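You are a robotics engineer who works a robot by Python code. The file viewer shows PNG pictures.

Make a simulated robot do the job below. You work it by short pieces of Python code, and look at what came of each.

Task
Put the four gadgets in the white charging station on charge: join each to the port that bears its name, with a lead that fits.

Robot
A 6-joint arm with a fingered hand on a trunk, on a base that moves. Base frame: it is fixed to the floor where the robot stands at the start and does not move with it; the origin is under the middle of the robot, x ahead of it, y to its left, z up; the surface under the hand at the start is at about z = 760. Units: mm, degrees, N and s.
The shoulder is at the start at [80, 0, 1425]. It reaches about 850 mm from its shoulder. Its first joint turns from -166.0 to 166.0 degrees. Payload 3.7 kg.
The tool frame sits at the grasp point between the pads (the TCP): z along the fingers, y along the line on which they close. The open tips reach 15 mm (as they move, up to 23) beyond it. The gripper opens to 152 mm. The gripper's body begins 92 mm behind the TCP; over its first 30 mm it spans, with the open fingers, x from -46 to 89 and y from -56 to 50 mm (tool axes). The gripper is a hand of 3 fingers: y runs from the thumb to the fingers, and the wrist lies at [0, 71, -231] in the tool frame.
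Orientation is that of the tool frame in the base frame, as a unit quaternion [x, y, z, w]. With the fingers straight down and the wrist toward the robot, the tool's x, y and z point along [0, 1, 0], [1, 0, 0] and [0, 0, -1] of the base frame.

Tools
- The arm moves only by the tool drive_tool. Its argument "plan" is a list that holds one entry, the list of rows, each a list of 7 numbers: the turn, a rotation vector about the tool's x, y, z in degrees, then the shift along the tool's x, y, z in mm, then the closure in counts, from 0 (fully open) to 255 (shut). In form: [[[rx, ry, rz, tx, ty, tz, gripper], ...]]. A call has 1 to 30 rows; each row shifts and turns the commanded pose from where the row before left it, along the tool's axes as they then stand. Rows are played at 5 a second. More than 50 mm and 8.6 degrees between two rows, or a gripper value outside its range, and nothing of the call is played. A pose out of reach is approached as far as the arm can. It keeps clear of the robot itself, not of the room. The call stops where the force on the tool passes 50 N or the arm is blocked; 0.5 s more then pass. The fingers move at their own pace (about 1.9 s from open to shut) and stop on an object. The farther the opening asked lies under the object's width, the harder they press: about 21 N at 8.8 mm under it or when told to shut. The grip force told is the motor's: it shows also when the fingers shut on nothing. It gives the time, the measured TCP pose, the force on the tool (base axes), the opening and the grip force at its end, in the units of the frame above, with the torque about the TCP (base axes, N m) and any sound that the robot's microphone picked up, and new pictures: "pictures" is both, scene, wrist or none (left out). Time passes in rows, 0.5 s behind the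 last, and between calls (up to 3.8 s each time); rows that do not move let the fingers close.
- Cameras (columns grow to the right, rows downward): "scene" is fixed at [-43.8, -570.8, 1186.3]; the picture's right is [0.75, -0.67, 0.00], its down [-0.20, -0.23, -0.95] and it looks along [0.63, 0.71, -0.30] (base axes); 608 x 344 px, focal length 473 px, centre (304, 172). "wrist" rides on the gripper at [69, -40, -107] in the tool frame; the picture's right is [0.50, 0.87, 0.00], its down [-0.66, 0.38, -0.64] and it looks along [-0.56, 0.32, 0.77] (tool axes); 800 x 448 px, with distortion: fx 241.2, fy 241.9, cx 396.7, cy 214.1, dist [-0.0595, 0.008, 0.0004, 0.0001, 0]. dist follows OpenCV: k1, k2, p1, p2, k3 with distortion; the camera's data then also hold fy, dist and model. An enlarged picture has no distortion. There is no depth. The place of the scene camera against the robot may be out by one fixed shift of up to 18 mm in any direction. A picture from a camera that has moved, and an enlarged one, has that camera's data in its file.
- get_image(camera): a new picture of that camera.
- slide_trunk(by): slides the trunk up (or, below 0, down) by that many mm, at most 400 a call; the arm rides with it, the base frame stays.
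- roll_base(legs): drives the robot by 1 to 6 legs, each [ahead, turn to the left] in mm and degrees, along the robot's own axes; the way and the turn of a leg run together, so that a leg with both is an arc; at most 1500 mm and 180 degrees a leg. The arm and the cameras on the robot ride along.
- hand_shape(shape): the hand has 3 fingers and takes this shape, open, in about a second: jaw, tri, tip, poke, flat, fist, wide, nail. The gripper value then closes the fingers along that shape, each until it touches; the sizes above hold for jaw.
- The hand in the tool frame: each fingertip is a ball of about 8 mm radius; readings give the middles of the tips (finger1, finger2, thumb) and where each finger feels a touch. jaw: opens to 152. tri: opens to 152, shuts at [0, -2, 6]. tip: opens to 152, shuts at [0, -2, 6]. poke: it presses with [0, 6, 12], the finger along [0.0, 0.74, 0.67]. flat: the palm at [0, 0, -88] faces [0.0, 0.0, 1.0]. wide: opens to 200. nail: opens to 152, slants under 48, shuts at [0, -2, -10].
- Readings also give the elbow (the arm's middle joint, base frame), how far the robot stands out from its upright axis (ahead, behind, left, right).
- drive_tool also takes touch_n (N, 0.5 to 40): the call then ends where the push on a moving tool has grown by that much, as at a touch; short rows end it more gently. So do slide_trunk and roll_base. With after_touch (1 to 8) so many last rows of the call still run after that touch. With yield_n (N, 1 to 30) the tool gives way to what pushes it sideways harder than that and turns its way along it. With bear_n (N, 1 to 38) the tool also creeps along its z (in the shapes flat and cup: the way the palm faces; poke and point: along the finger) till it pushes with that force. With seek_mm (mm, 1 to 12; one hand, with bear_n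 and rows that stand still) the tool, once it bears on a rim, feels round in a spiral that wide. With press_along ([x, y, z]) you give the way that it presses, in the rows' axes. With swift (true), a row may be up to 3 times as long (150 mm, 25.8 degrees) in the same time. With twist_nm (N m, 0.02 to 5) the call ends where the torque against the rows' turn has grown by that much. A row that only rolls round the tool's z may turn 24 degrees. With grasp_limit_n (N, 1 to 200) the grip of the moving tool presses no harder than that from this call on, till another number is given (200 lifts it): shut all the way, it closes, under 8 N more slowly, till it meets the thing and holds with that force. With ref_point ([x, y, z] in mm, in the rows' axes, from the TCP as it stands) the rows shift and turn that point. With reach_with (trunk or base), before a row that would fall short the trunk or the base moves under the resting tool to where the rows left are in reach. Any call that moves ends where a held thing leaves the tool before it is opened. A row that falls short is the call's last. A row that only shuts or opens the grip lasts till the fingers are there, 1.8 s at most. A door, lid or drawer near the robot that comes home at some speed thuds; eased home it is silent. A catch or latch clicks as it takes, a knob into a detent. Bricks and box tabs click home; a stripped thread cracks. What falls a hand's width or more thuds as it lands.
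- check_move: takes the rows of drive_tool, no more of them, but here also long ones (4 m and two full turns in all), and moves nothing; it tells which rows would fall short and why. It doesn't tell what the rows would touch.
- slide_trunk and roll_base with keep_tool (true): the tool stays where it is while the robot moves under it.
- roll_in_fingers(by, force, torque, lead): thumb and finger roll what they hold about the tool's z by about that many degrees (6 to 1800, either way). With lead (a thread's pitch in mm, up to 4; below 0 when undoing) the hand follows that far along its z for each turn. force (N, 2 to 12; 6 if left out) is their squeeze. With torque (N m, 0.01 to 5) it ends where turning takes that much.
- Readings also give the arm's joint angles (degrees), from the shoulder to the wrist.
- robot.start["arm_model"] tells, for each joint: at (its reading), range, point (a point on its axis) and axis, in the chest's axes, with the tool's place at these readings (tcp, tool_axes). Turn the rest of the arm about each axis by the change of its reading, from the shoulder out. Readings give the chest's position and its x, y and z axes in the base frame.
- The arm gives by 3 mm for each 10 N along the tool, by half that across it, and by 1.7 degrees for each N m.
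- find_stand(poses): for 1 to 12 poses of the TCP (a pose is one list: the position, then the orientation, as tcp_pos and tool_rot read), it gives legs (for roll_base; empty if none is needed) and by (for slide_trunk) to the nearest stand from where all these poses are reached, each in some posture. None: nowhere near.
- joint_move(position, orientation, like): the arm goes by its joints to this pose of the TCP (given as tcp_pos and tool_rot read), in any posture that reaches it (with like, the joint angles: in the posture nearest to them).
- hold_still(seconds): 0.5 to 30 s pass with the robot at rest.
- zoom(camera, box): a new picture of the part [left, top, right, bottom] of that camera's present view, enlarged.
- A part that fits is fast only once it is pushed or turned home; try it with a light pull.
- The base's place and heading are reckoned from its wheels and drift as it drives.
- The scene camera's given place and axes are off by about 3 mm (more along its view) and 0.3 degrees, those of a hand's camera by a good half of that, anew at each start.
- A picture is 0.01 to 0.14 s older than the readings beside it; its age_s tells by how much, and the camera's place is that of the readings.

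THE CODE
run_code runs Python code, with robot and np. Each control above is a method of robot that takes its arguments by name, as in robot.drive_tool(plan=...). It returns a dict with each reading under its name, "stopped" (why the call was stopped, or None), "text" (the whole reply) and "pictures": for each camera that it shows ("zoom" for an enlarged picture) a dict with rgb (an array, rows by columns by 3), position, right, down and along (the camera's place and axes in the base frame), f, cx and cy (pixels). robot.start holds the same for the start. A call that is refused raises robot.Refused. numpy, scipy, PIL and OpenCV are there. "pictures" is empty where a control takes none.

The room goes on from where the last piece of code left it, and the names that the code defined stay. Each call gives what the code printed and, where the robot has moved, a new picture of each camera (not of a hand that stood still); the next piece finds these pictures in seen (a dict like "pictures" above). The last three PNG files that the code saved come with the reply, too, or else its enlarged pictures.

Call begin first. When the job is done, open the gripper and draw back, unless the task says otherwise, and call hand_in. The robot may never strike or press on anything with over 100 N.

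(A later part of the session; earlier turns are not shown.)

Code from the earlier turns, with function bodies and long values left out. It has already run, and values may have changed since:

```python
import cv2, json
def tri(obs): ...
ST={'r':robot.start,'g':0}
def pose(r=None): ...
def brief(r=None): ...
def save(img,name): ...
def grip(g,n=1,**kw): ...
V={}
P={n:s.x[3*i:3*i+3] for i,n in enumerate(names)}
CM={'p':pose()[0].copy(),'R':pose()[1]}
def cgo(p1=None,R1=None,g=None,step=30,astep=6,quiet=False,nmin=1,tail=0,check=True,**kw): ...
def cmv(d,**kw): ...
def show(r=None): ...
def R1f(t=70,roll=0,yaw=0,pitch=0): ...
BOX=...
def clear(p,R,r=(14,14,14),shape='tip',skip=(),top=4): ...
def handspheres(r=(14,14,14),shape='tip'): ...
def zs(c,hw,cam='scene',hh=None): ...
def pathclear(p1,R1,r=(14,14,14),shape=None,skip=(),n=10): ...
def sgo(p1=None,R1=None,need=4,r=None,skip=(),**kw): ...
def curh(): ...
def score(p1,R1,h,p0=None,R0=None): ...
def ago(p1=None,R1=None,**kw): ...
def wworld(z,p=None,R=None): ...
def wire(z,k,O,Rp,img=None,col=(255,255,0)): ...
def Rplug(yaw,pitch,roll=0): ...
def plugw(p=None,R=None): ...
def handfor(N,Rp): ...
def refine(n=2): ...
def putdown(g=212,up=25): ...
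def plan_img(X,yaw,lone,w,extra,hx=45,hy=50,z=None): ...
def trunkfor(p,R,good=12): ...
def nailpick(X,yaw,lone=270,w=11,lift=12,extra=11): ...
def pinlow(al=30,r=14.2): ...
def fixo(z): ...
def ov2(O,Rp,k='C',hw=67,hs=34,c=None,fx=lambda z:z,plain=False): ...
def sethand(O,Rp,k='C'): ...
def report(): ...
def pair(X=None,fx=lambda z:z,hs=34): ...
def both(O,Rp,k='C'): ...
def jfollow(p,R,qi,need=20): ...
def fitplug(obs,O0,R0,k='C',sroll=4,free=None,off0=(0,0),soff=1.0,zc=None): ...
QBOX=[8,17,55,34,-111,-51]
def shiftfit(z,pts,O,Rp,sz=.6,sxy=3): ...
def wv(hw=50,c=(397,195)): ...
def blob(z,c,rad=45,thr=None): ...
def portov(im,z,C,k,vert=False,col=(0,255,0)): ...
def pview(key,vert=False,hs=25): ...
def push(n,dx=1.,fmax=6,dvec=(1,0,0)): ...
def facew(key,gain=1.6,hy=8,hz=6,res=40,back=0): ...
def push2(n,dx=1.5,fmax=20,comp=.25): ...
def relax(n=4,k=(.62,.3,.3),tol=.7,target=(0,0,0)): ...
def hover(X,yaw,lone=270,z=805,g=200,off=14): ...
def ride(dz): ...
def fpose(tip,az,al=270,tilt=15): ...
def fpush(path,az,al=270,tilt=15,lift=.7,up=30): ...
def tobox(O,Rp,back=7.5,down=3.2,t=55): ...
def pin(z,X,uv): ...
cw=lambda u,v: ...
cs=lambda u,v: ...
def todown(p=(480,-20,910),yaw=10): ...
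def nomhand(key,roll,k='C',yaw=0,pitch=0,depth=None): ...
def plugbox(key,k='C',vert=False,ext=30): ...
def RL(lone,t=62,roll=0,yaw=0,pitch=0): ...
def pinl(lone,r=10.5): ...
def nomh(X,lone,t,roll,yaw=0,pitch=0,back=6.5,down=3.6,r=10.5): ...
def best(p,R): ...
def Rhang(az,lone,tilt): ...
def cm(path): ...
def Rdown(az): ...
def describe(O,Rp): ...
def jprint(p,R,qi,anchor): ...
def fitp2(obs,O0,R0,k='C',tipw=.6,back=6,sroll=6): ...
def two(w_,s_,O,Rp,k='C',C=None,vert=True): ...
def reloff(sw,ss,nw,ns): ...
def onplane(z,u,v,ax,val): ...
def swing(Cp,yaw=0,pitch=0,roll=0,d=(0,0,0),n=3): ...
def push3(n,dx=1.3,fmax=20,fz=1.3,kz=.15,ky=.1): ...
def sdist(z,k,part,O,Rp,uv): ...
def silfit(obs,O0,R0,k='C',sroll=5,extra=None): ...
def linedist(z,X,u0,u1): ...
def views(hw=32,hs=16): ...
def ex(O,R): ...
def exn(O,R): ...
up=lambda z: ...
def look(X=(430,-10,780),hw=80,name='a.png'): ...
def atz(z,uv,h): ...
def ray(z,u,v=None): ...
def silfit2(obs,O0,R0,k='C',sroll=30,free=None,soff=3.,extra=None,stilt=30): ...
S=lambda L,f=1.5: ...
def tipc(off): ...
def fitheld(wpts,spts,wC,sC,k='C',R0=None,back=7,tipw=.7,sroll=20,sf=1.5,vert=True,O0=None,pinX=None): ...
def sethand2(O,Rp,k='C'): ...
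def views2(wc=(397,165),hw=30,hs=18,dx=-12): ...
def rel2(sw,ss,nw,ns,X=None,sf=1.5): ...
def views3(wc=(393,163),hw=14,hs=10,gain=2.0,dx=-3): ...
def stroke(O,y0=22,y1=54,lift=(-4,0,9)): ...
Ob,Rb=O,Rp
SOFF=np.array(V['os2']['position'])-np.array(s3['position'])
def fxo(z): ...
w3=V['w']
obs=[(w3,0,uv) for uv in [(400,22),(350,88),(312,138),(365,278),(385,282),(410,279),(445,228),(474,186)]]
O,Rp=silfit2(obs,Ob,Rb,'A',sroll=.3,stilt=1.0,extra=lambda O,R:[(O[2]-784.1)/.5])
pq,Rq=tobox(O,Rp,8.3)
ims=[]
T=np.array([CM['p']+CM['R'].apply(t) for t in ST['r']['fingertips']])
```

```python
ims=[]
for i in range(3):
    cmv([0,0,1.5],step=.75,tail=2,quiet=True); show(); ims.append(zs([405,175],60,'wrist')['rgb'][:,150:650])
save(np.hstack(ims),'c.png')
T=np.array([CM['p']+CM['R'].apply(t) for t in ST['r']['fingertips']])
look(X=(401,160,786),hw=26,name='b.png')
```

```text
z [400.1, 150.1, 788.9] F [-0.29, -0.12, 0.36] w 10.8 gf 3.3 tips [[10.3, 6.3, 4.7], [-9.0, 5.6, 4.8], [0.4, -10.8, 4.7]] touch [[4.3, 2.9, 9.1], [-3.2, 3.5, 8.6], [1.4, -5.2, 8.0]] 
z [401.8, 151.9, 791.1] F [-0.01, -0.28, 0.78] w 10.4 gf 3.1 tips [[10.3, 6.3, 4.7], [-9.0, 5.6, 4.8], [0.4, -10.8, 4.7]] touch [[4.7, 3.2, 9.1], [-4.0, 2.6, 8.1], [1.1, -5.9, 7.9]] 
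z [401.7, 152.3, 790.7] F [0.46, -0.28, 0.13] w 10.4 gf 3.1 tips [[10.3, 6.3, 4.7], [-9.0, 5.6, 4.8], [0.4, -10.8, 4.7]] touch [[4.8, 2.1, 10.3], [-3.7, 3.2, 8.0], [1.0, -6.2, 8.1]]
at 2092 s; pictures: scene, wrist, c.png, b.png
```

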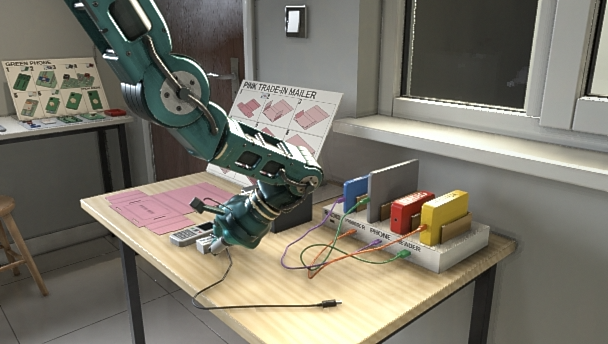

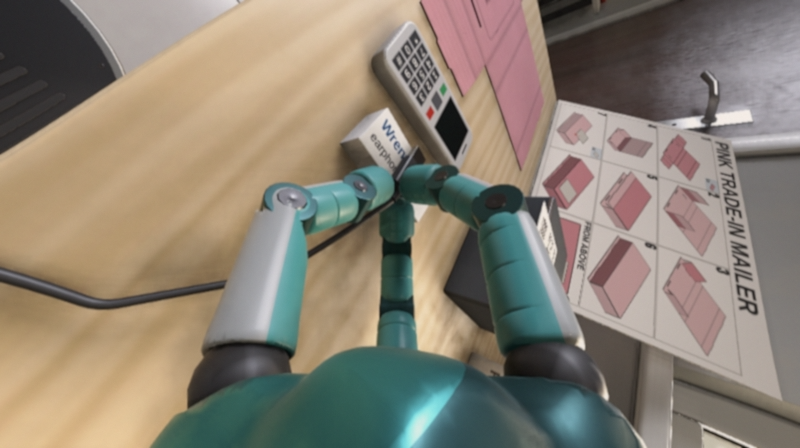

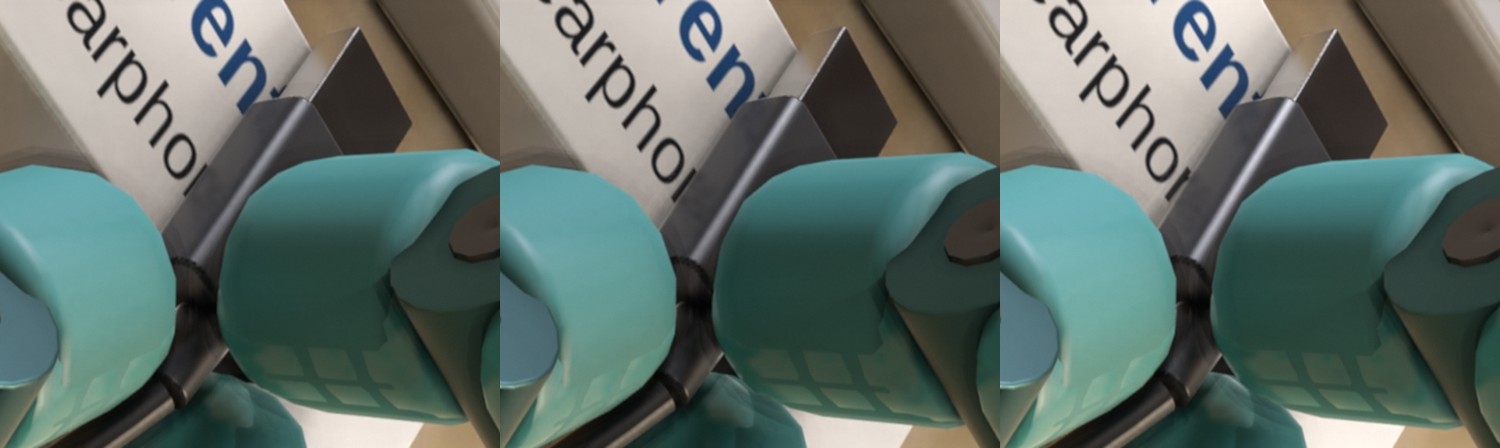

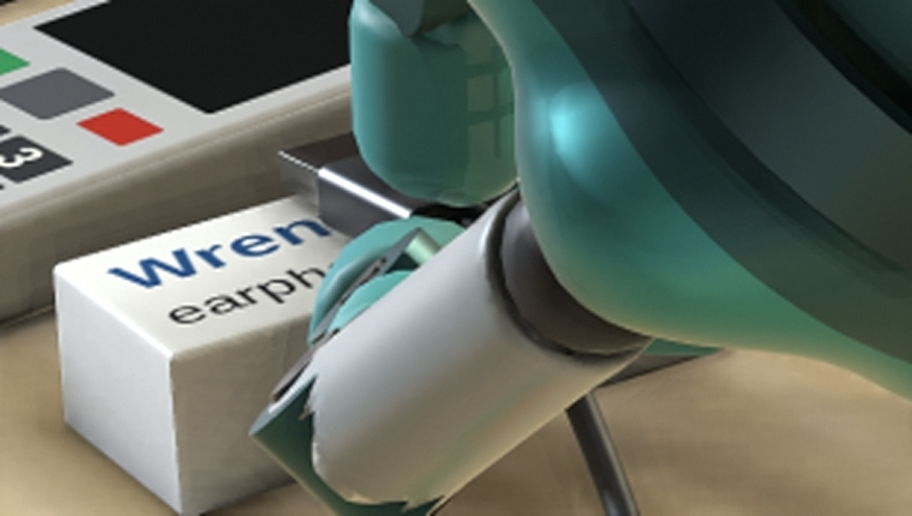

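```python
grip(240,2,grasp_limit_n=3); show()
ims=[]
for i in range(3):
    cmv([0,0,2],step=.75,tail=2,quiet=True); show(); ims.append(zs([405,175],60,'wrist')['rgb'][:,150:650])
save(np.hstack(ims),'c.png')
look(X=(401,160,788),hw=26,name='b.png')
```

```text
z [401.8, 152.3, 790.7] F [-0.26, 0.22, -0.04] w 10.4 gf 2.7 tips [[10.3, 6.3, 4.7], [-9.0, 5.6, 4.8], [0.4, -10.8, 4.7]] touch [[3.9, 1.8, 9.0], [-3.3, 3.1, 7.3], [0.8, -6.1, 7.6]] 
z [402.5, 152.0, 793.1] F [0.03, -0.2, 0.22] w 10.4 gf 3.1 tips [[10.3, 6.3, 4.7], [-9.0, 5.6, 4.8], [0.4, -10.8, 4.7]] touch [[4.3, 1.8, 9.3], [-3.5, 3.1, 7.2], [1.6, -6.2, 8.0]] 
z [402.2, 152.0, 795.3] F [-0.06, 0.2, 0.05] w 10.4 gf 3.1 tips [[10.3, 6.3, 4.7], [-9.0, 5.6, 4.8], [0.4, -10.8, 4.7]] touch [[4.3, 1.6, 9.1], [-4.8, 2.6, 8.3], [0.0, -6.3, 8.0]] 
z [401.5, 151.4, 799.2] F [0.15, 0.18, -0.34] w 10.4 gf 3.3 tips [[10.3, 5.4, 5.0], [-9.0, 5.6, 4.8], [0.4, -10.8, 4.7]] touch [[4.1, 1.6, 8.8], [-4.0, 3.6, 7.6], [1.6, -5.4, 8.1]]
at 2096 s; pictures: scene, wrist, c.png, b.png
```

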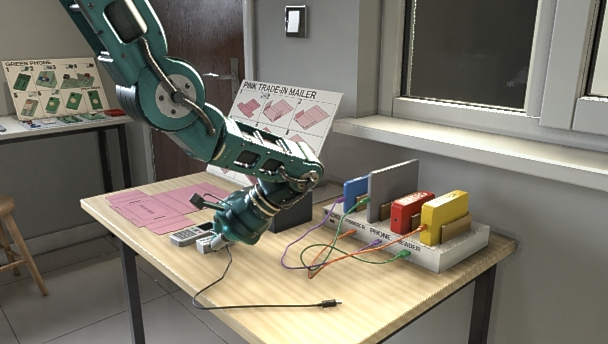

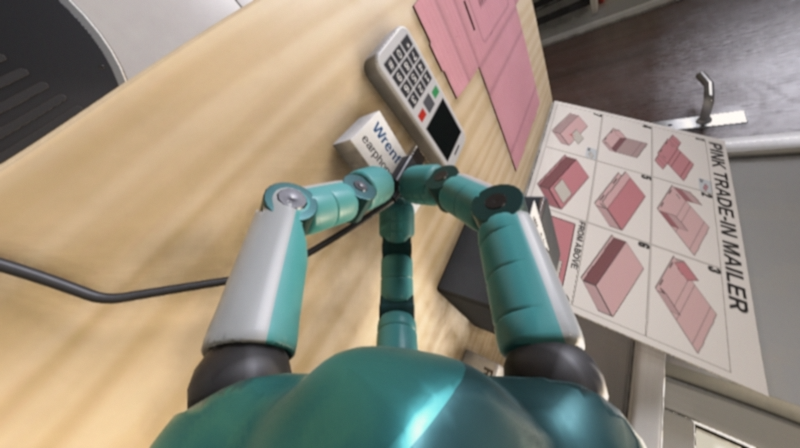

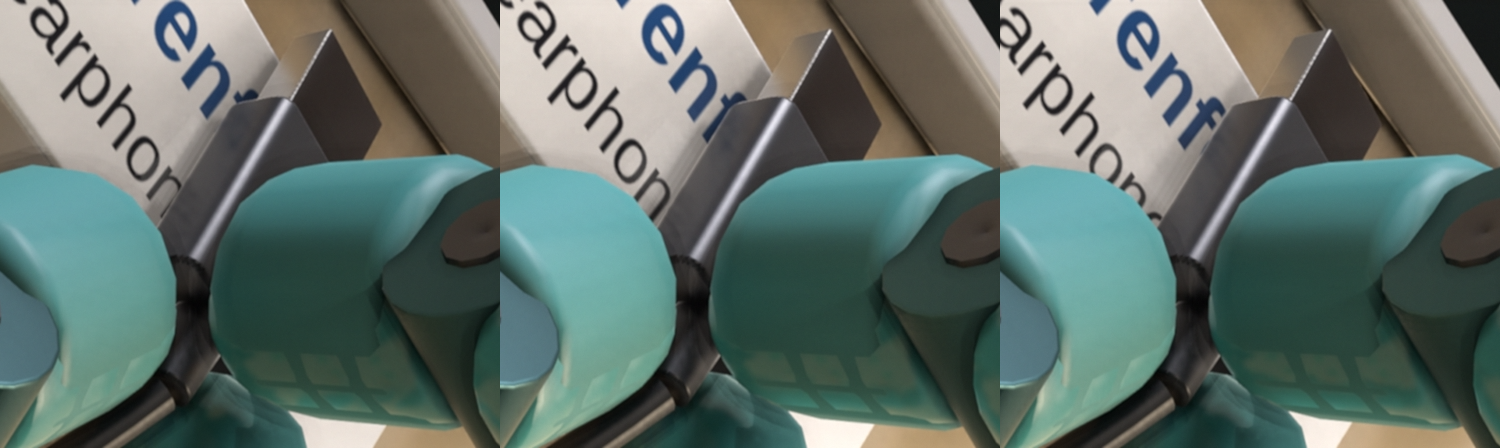

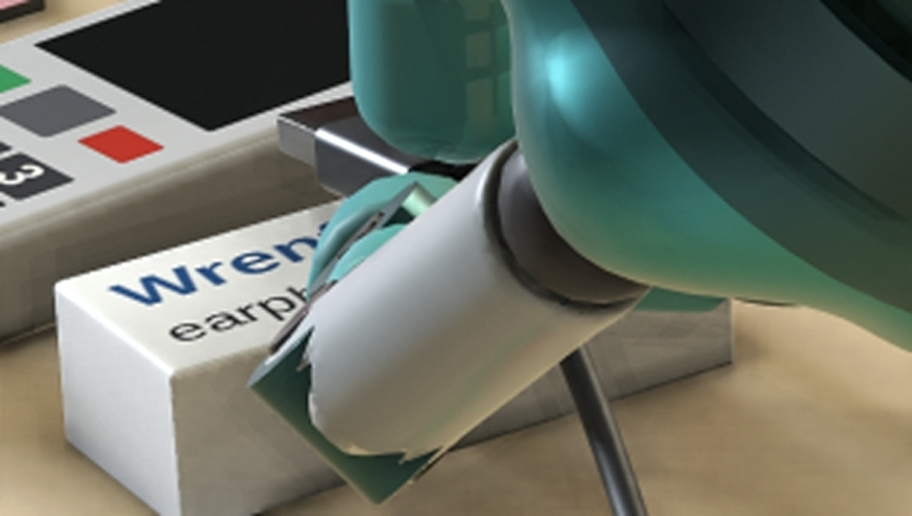

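```python
grip(247,2,grasp_limit_n=3)
V['w']=wworld(zs([405,175],50,'wrist')); save(V['w']['rgb'],'a.png'); look(X=(401,165,792),hw=20,name='b.png'); show()
```

```text
z [401.4, 151.5, 799.2] F [-0.04, -0.06, 0.28] w 10.4 gf 3.4 tips [[10.3, 5.4, 5.0], [-9.0, 5.6, 4.8], [0.4, -10.8, 4.7]] touch [[3.4, 1.9, 7.9], [-4.4, 2.8, 7.6], [-0.2, -5.7, 8.6]]
at 2096 s; pictures: scene, wrist, a.png, b.png
```

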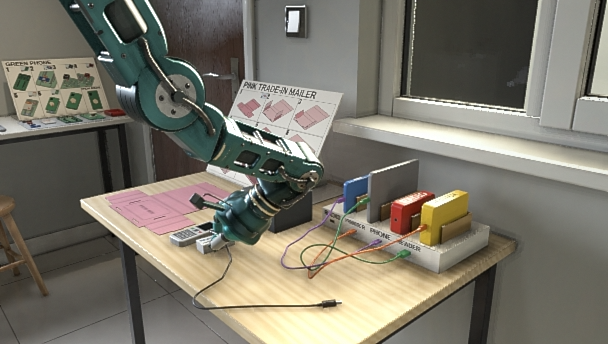

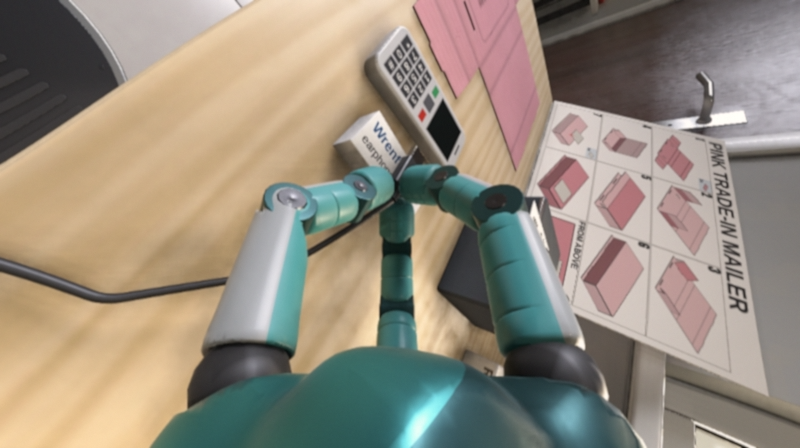

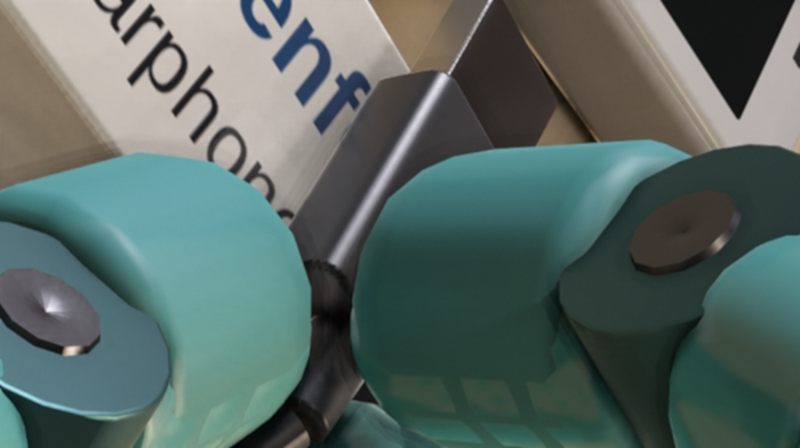

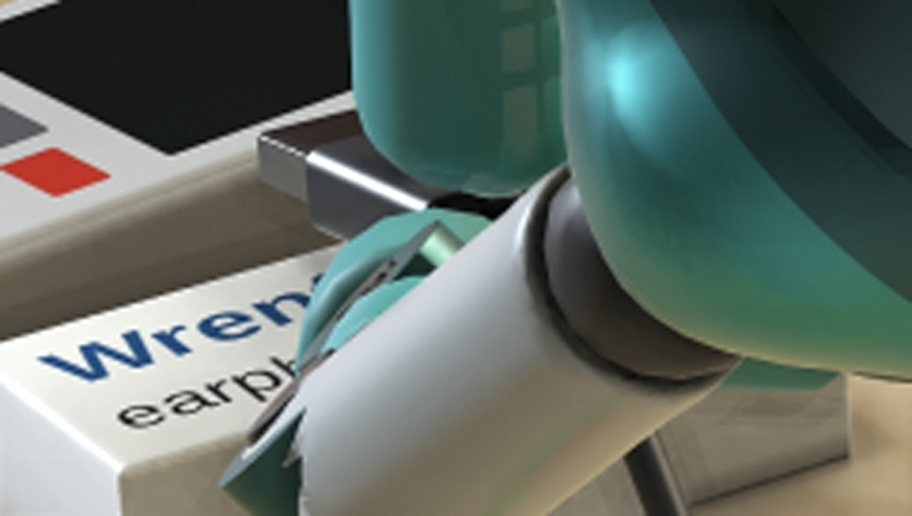

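```python
import inspect
g_=lambda im,gain=2.:(255*(im/255.)**(1/gain)).astype(np.uint8)
save(g_(V['w']['rgb']),'a.png'); save(g_(cv2.resize(V['os']['rgb'],None,fx=1.5,fy=1.5,interpolation=cv2.INTER_CUBIC)),'b.png')
print(pose(), CM, V['w']['rgb'].shape, V['os']['rgb'].shape, SOFF)
```

```text
(array([401.4, 151.5, 799.2]), Rotation.from_matrix(array([[-0.46,  0.89,  0.06],
                            [ 0.54,  0.23,  0.81],
                            [ 0.71,  0.4 , -0.58]]))) {'p': array([401.1 , 150.17, 797.7 ]), 'R': Rotation.from_matrix(array([[-0.46,  0.89,  0.06],
                            [ 0.54,  0.23,  0.81],
                            [ 0.71,  0.4 , -0.58]]))} (448, 800, 3) (344, 608, 3) [-2.    0.65 -2.72]
at 2096 s; pictures: a.png, b.png
```

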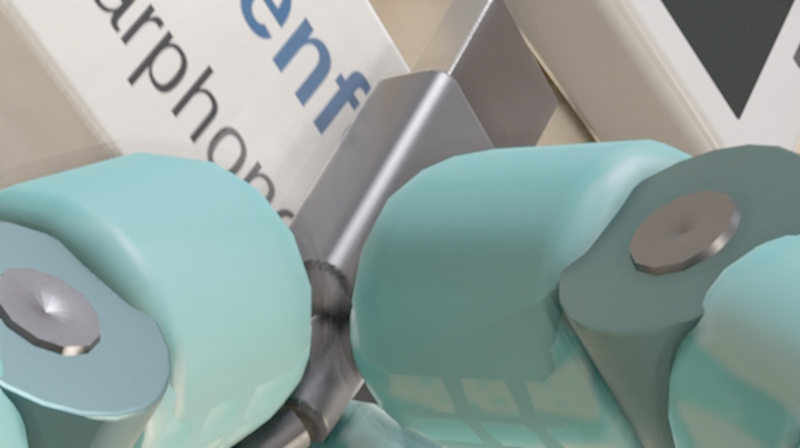

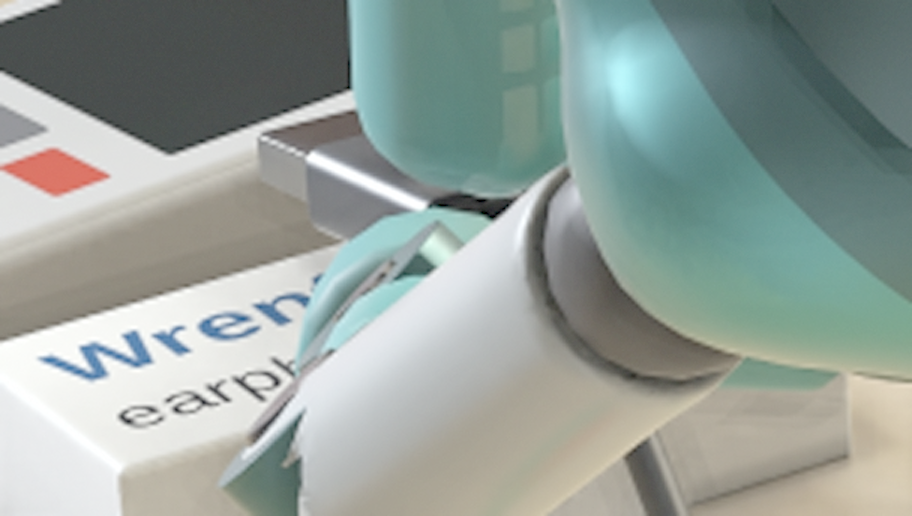

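```python
w_=V['w']; s_=fxo(V['os'])
obs=[(w_,0,uv) for uv in [(290,228),(330,160),(380,81),(415,72),(445,72),(490,147)]]+[(w_,1,uv) for uv in [(412,70),(450,0),(557,103),(532,145),(510,20)]]
obs+=[(s_,0,(uv[0]/1.5,uv[1]/1.5)) for uv in [(308,152),(311,225),(335,240),(355,138)]]+[(s_,1,(uv[0]/1.5,uv[1]/1.5)) for uv in [(258,138),(260,178),(300,198),(340,114)]]
tc=tipc(np.zeros(3)); print(tc)
R0=Rplug(86,-10); O,Rp=silfit2(obs,tc+R0.apply([3,0,0]),R0,'A',free=s_,soff=1.5)
e=Rp.as_euler('ZYX',degrees=True); print(e, Rp.inv().apply(tc-O))
for t in ST['r']['fingertips']: print(Rp.inv().apply(CM['p']+CM['R'].apply(t)-O).round(1))
two(w_,V['os2'],O,Rp,'A')
```

```text
[401.18 154.41 795.31]
res [-0.13 -0.05 -0.    0.17  0.03 -0.23 -0.17  0.07  0.18 -0.1  -0.14  0.16  0.09  0.07 -0.19 -0.08 -0.04 -0.16  0.05] off [-2.01  1.96]
O [402.7 159.  791. ] axis [ 0.04  0.99 -0.11] wide az 177.1
[87.54  6.48  3.83] [-5.11  1.61  3.68]
[ 0.4  2.3 13.3]
[-8.1 -8.1 -0.6]
[-7.7 10.7 -1.7]
at 2096 s; pictures: a.png
```

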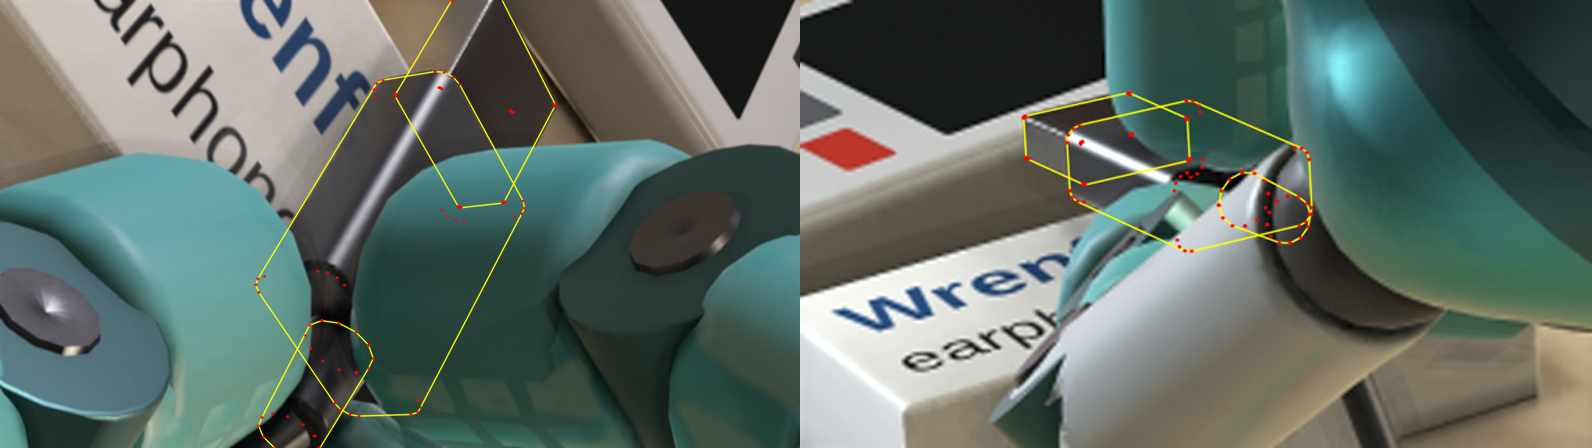

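```python
V['off']=np.zeros(3); sethand2(O,Rp,'A')
C=P['pRADIO']; print(C)
for N in [C+[-6,0,0],C+[11,0,0]]:
    p,R=handfor(N,Rplug(0,0,0)); print(p.round(1),R.apply([0,0,1]).round(3),clear(p,R,r=(11.6,10.6,10.8),top=6))
    for hh in [1200,1260,1320,1380,1440]: print(hh,round(score(p,R,hh),1),end='; ')
    print()
print(BOX)
look((480,20,790),110)
```

```text
[634.95  83.04 781.4 ]
[585.4  84.7 787. ] [ 0.87 -0.06 -0.48] [(2.9, 'box', 'th2'), (3.4, 'label', 'cam'), (6.7, 'table', 'th1'), (8.6, 'table', 'th0'), (8.7, 'box', 'th1'), (10.0, 'table', 'f21')]
1200 -115.6; 1260 -78.2; 1320 -33.5; 1380 4.4; 1440 -1.5; 
[602.4  84.7 787. ] [ 0.87 -0.06 -0.48] [(2.9, 'box', 'th2'), (3.4, 'label', 'cam'), (6.7, 'table', 'th1'), (8.6, 'table', 'th0'), (8.7, 'box', 'th1'), (10.0, 'table', 'f21')]
1200 -115.6; 1260 -78.2; 1320 -33.5; 1380 4.4; 1440 -2.3; 
{'table': ([292, -211, 700], [870, 640, 760]), 'station': ([635.5, -181, 760], [815, 115, 803]), 'blue': ([638, 45, 803], [790, 56, 879]), 'grey': ([638, -20, 803], [800, -10, 913]), 'red': ([638, -94, 803], [750, -68, 869]), 'yellow': ([638, -159, 803], [760, -134.5, 883]), 'box': ([526, 141, 760], [632, 270, 840]), 'ear': ([367, 160, 760], [435, 190, 780.3]), 'dy': ([664, -134, 803], [760, -130, 838]), 'drr': ([664, -98, 803], [760, -94, 838]), 'drl': ([664, -68, 803], [760, -64, 838]), 'dgr': ([664, -24, 803], [760, -20, 838]), 'dgl': ([664, -10, 803], [760, -5, 838]), 'dbr': ([664, 41, 803], [760, 45, 838]), 'dbl': ([664, 56, 803], [760, 60, 838]), 'phone': ([340, 205, 760], [452, 260, 781]), 'label': ([492, 168, 832], [590, 248, 852]), 'pPHONE_b': ([np.float64(617.5646698067906), np.float64(-53.219682736742115), np.float64(778.701407558832)], [np.float64(635.5646698067906), np.float64(-43.01968273674211), np.float64(784.701407558832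)]), 'pREADER_b': ([np.float64(613.7900876941325), np.float64(-121.33695821612287), np.float64(777.6221189427256)], [np.float64(635.7900876941325), np.float64(-106.33695821612287), np.float64(785.6221189427256)]), 'grey_b': ([610, -19, 852], [639, -11, 864]), 'pPRINTER_b': ([617.5, 12.4, 778.6], [635.5, 22.6, 784.6]), 'blue_b': ([610, 47, 834], [639, 54, 846]), 'yellow_b': ([610, -150, 837], [639, -143, 849])}
at 2096 s; pictures: a.png
```

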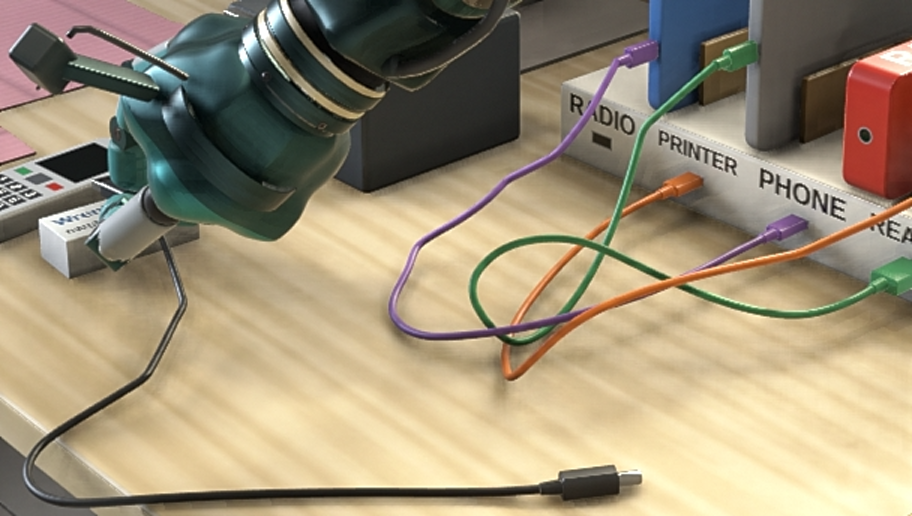

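```python
r=cgo(CM['p']+[0,-6,14],step=6,quiet=True); print(r['grip_width'],r['force'] if 'force' in r else '')
r=ago([440,110,820],R1f(60,0,62),step=10,astep=3); brief(r)
look((470,60,790),110); V['w']=wworld(zs([393,163],20,'wrist')); save(g_(V['w']['rgb']),'b.png')
```

```text
10.4 
t 2099.4 stop: None | p [442.2 110.3 819.2] | F [-0.4, -0.3, -0.1] T [0.02, 0.01, 0.06] | w 10.4 gf 3.3 | q [13.4, 11.8, 0.0, 58.9, 39.5, -99.8, -37.6]
    {'fingertips': [[8.5, 5.0, 5.2], [-9.0, 5.6, 4.8], [0.4, -10.8, 4.7]], 'touch': [[3.7, 2.7, 7.1], [-3.8, 2.7, 8.0], [0.7, -6.0, 8.7]], "joints allow a turn about the tool's z of": [70.0, -130.0]}
at 2099 s; pictures: scene, wrist, a.png, b.png
```

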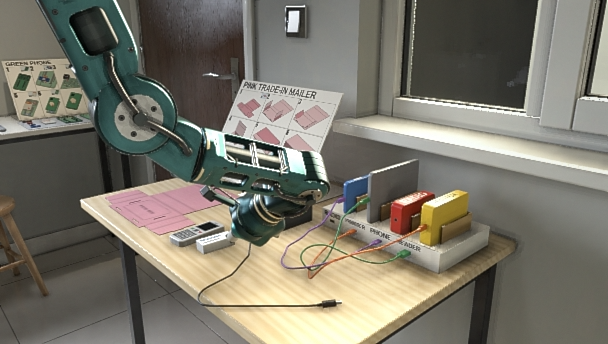

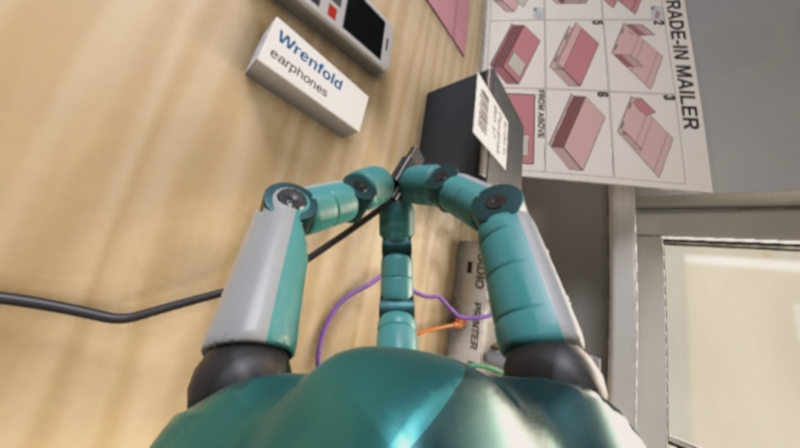

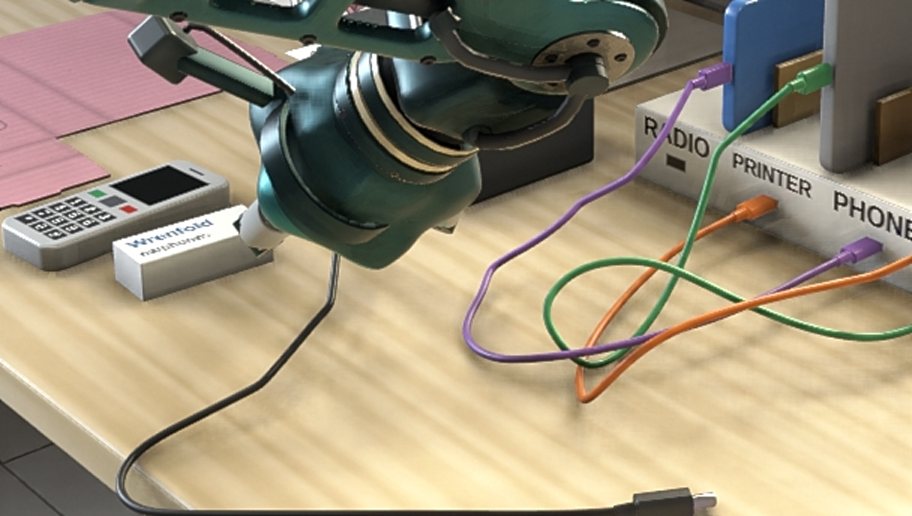

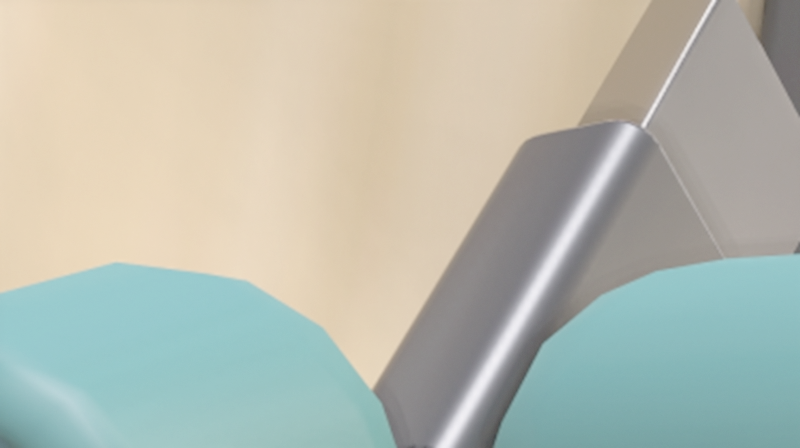

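```python
V['w']=wworld(zs([405,170],40,'wrist')); save(g_(V['w']['rgb']),'b.png'); save(wire(V['w'],'A',*plugw(),img=g_(V['w']['rgb'])),'a.png')
```

```text
at 2099 s; pictures: b.png, a.png
```

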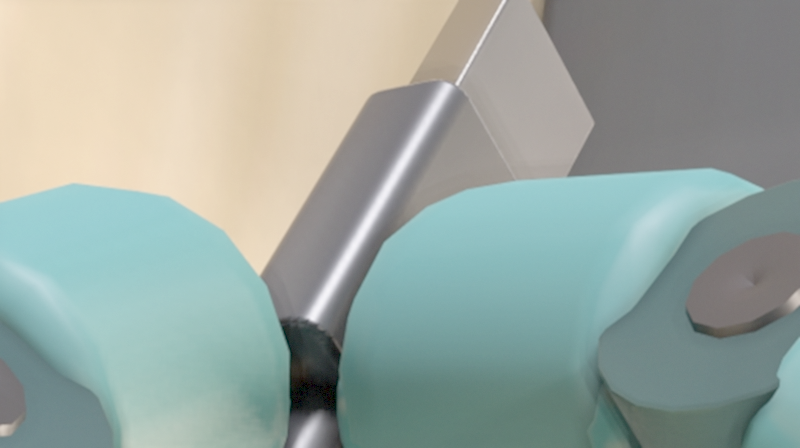

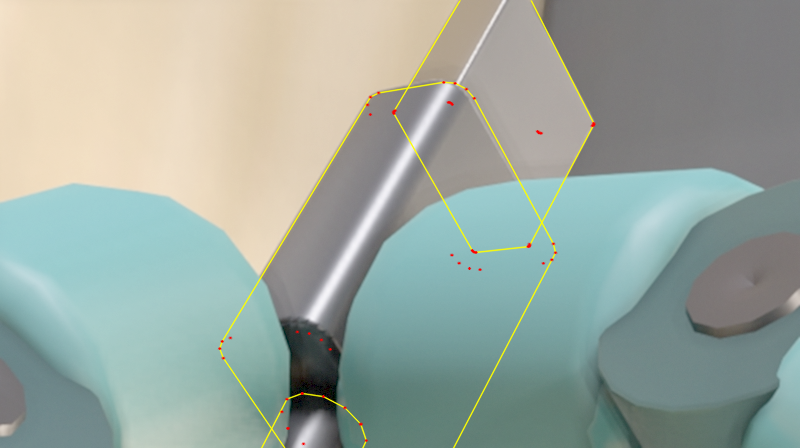

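```python
zw=wworld(zs([400,310],120,'wrist')); save(zw['rgb'],'b.png'); V['w2']=zw
```

```text
at 2099 s; pictures: b.png
```

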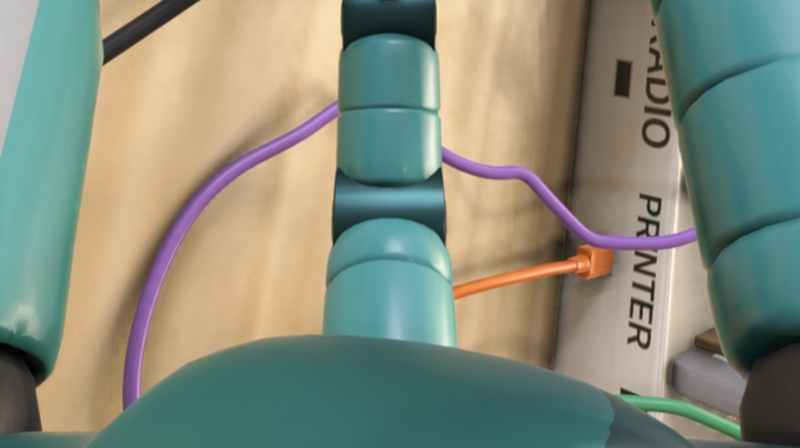

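```python
sp=np.array([(697,84),(680,110),(660,145),(635,175),(582,203),(560,225),(530,243),(492,270),(478,300),(467,335),(478,354),(510,358)])/1.5
wp=np.array([(695,234),(650,244),(600,241),(580,232),(525,175),(475,172),(445,156),(338,107),(295,135),(240,165),(195,205),(160,265),(137,335),(131,400)],float)
def dens(p,n=20): return np.vstack([np.linspace(p[i],p[i+1],n,endpoint=False) for i in range(len(p)-1)])
wd=dens(wp); PS=[]
for u in sp:
    c=sorted((tri([(V['os'],*u),(zw,*v)])[1].sum(),i) for i,v in enumerate(wd)); X,res=tri([(V['os'],*u),(zw,*wd[c[0][1]])]); print(X.round(0),res.round(1),wd[c[0][1]].round()); PS.append(X)
PS=np.array(PS)
def strandclear(p,R,PS,r=(10,10.6,10.8)):
    S_,N=handspheres(r,'tip'); Cc=R.apply(S_[:,:3])+p; D=np.linalg.norm(Cc[:,None]-dens(PS,6)[None],axis=2)-S_[:,3:4]-1.8; i,j=np.unravel_index(D.argmin(),D.shape); return round(D.min(),1),N[i],Cc[i].round(),dens(PS,6)[j].round()
for N in [C+[-40,0,20],C+[-20,0,8],C+[-6,0,0],C+[11,0,0]]:
    p,R=handfor(N,Rplug(0,0,0)); print(p.round(1),strandclear(p,R,PS[:-2]))
```

```text
[603.  40. 833.] [12. 12.] [695. 234.]
[593.  40. 829.] [5.2 5.2] [695. 234.]
[578.  38. 822.] [0. 0.] [668. 240.]
[560.  36. 812.] [0.1 0.1] [608. 241.]
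[538.  49. 800.] [0.1 0.1] [536. 186.]
[526.  51. 792.] [0.1 0.1] [485. 173.]
[511.  55. 786.] [0.2 0.2] [434. 151.]
[492.  61. 776.] [0.2 0.2] [365. 119.]
[479.  56. 767.] [0. 0.] [297. 134.]
[461.  42. 761.] [0. 0.] [211. 191.]
[443.  12. 771.] [0. 0.] [134. 364.]
[487.  43. 740.] [0. 0.] [243. 164.]
[551.4  84.7 807. ] (np.float64(-4.0), 'f21', array([532.,  57., 800.]), array([534.,  50., 797.]))
[571.4  84.7 795. ] (np.float64(-9.2), 'f21', array([534.,  49., 794.]), array([532.,  50., 796.]))
[585.4  84.7 787. ] (np.float64(-10.9), 'f22', array([530.,  48., 794.]), array([530.,  50., 795.]))
[602.4  84.7 787. ] (np.float64(-11.6), 'f22', array([538.,  51., 800.]), array([538.,  49., 800.]))
at 2099 s; pictures: none, as the robot has not moved
```

```python
r=ago([500,88,832],R1f(60,0,28),step=12,astep=3); brief(r)
p,R=handfor(C+[-30,-3,32],Rplug(1,0,1.5)); print(p, pathclear(p,R,(10,10.6,10.8)), score(p,R,curh()), curh())
look((520,60,800),110)
```

```text
t 2102.3 stop: None | p [500.6  90.1 832.5] | F [-0.7, -0.2, -0.4] T [0.01, 0.02, 0.01] | w 10.3 gf 3.0 | q [9.8, 1.9, 0.0, 75.2, 49.8, -78.6, -7.6]
    {'fingertips': [[8.5, 5.0, 5.2], [-9.0, 5.6, 4.8], [0.4, -10.8, 4.7]], 'touch': [[4.3, 1.9, 8.3], [-3.9, 3.3, 7.2], [1.3, -6.5, 8.2]], "joints allow a turn about the tool's z of": [140.0, -190.0]}
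[561.34  80.77 819.01] (10.1, 'box', 'th2', np.float64(1.0)) 36.37074329769362 1410.2
at 2102 s; pictures: scene, wrist, a.png
```

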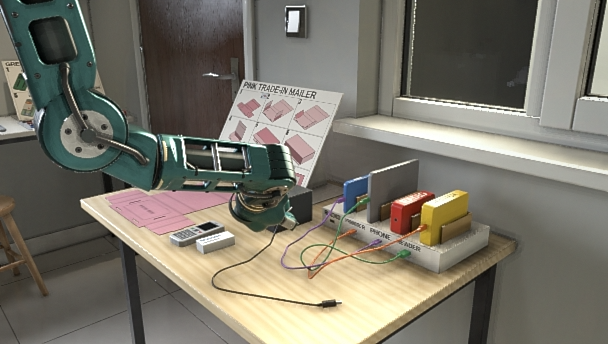

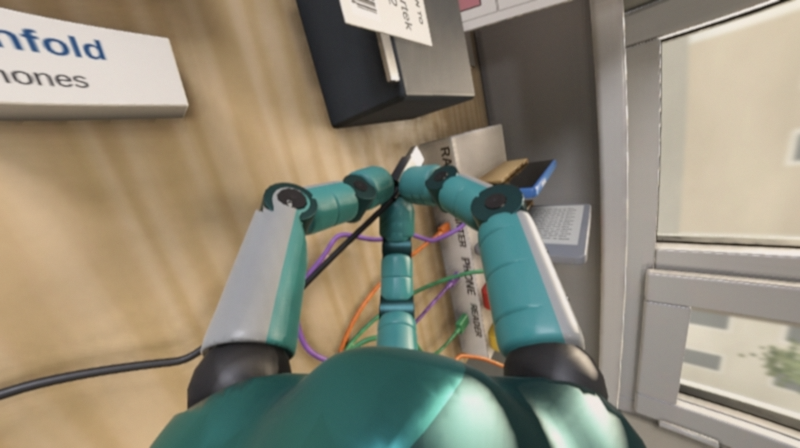

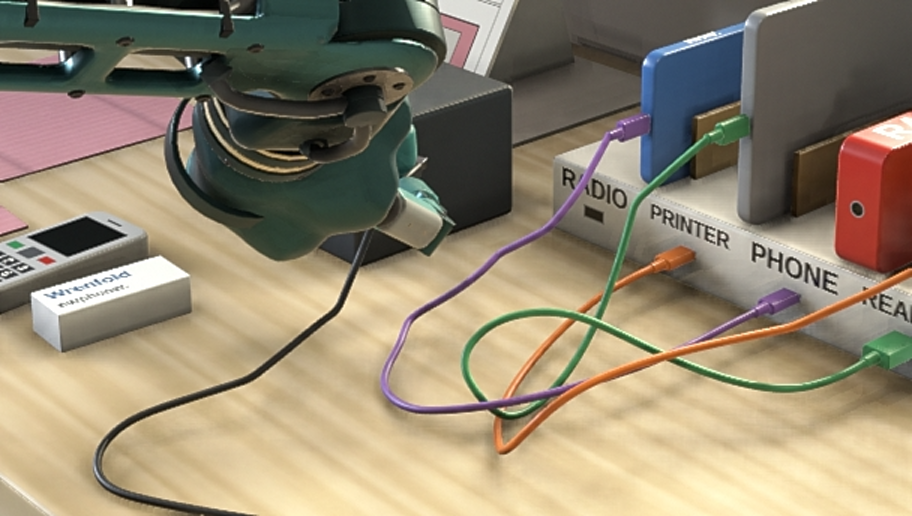

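```python
r=ago(p,R,step=10,astep=3); brief(r)
look((570,90,810),70)
p2,R2=handfor(C+[-12,-1,1],Rplug(1,0,1.5)); print(p2, pathclear(p2,R2,(10,10.6,10.8)), clear(p2,R2,(10,10.6,10.8)), score(p2,R2,curh()))
```

```text
t 2104.7 stop: None | p [562.3  82.8 817.2] | F [-0.5, 0.5, -0.2] T [0.02, 0.07, -0.01] | w 10.3 gf 3.2 | q [-5.4, 3.9, 0.0, 68.9, 45.2, -42.4, 20.0]
    {'fingertips': [[8.5, 5.0, 5.2], [-9.0, 5.6, 4.8], [0.4, -10.8, 4.7]], 'touch': [[4.3, 2.1, 8.3], [-3.6, 3.2, 8.0], [0.6, -6.3, 7.8]], "joints allow a turn about the tool's z of": [80.0, -240.0]}
[579.34  82.77 788.01] (5.5, 'box', 'th2', np.float64(1.0)) [(5.5, 'box', 'th2'), (7.7, 'label', 'cam'), (8.4, 'table', 'th1'), (10.2, 'table', 'th0')] 36.866961646328186
at 2105 s; pictures: scene, wrist, a.png
```

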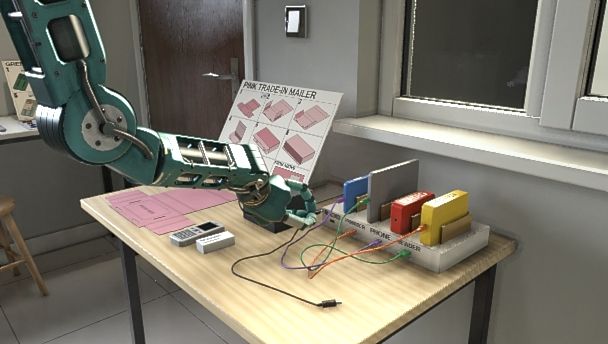

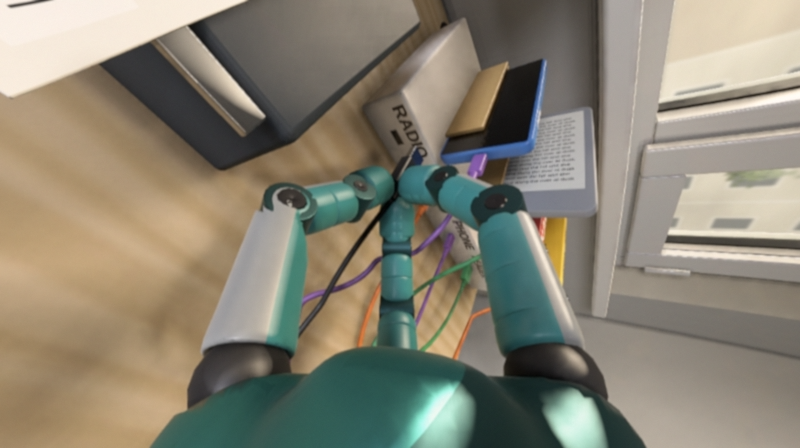

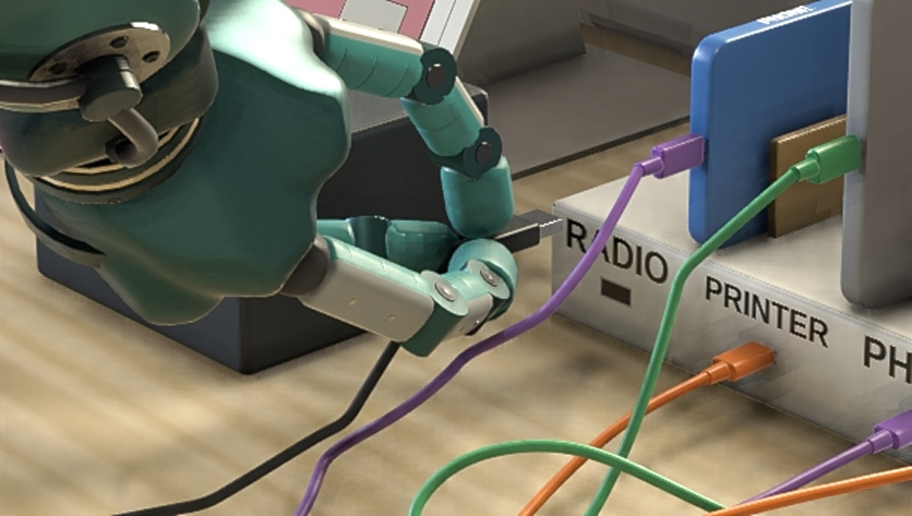

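```python
print(seen['wrist']['position'], p2+R2.apply([69,-40,-107]))
o,d=ray(seen['wrist'],10,97); print(o,d,[ (o+d*t).round() for t in (30,40,50,60)])
r=sgo(CM['p']*.4+p2*.6,R2,step=5,touch_n=3); brief(r)
look((570,90,810),70)
```

```text
[488.7 156.3 902.5] [505.99 155.66 872.37]
[488.7 156.3 902.5] [ 0.08  0.3  -0.95] [array([491., 165., 874.]), array([492., 168., 864.]), array([493., 171., 855.]), array([494., 174., 845.])]
t 2106.2 stop: None | p [571.5  84.  799.4] | F [-0.1, 0.3, -0.9] T [0.01, 0.05, -0.04] | w 10.3 gf 2.8 | q [-5.3, 7.7, 0.0, 59.7, 50.0, -38.8, 13.6]
    {'fingertips': [[8.5, 5.0, 5.2], [-9.0, 5.6, 4.8], [0.4, -10.8, 4.7]], 'touch': [[3.9, 1.7, 7.7], [-3.8, 2.9, 8.2], [0.8, -5.6, 7.9]], "joints allow a turn about the tool's z of": [80.0, -160.0]}
at 2106 s; pictures: scene, wrist, a.png
```

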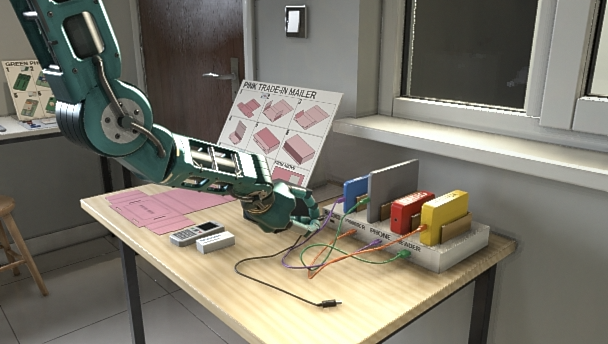

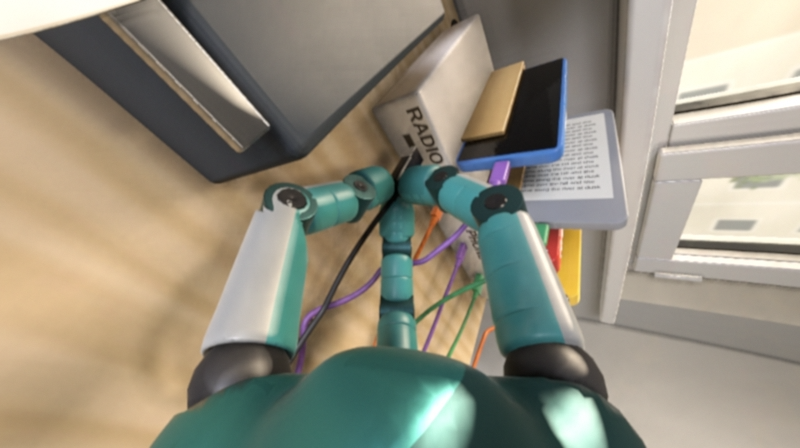

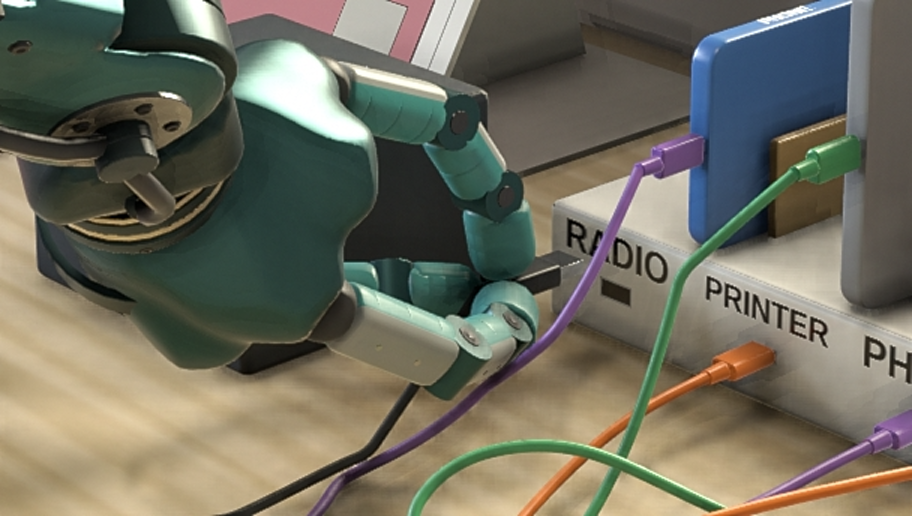

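```python
r=sgo(p2,R2,step=4,touch_n=3,tail=3); brief(r)
views3(wc=(408,160),hw=30,hs=20,dx=-15)
```

```text
t 2107.8 stop: None | p [580.2  84.3 788.9] | F [0.2, -0.3, -0.2] T [-0.04, -0.02, -0.01] | w 10.3 gf 3.3 | q [-5.3, 10.9, 0.0, 52.1, 54.5, -36.2, 7.9]
    {'mean force': [0.18, -0.12, 0.17], 'fingertips': [[8.5, 5.0, 5.2], [-9.0, 5.6, 4.8], [0.4, -10.8, 4.7]], 'touch': [[4.6, 2.4, 7.8], [-4.2, 3.0, 8.3], [0.9, -5.1, 8.5]], "joints allow a turn about the tool's z of": [60.0, -140.0]}
at 2108 s; pictures: scene, wrist, a.png, b.png
```

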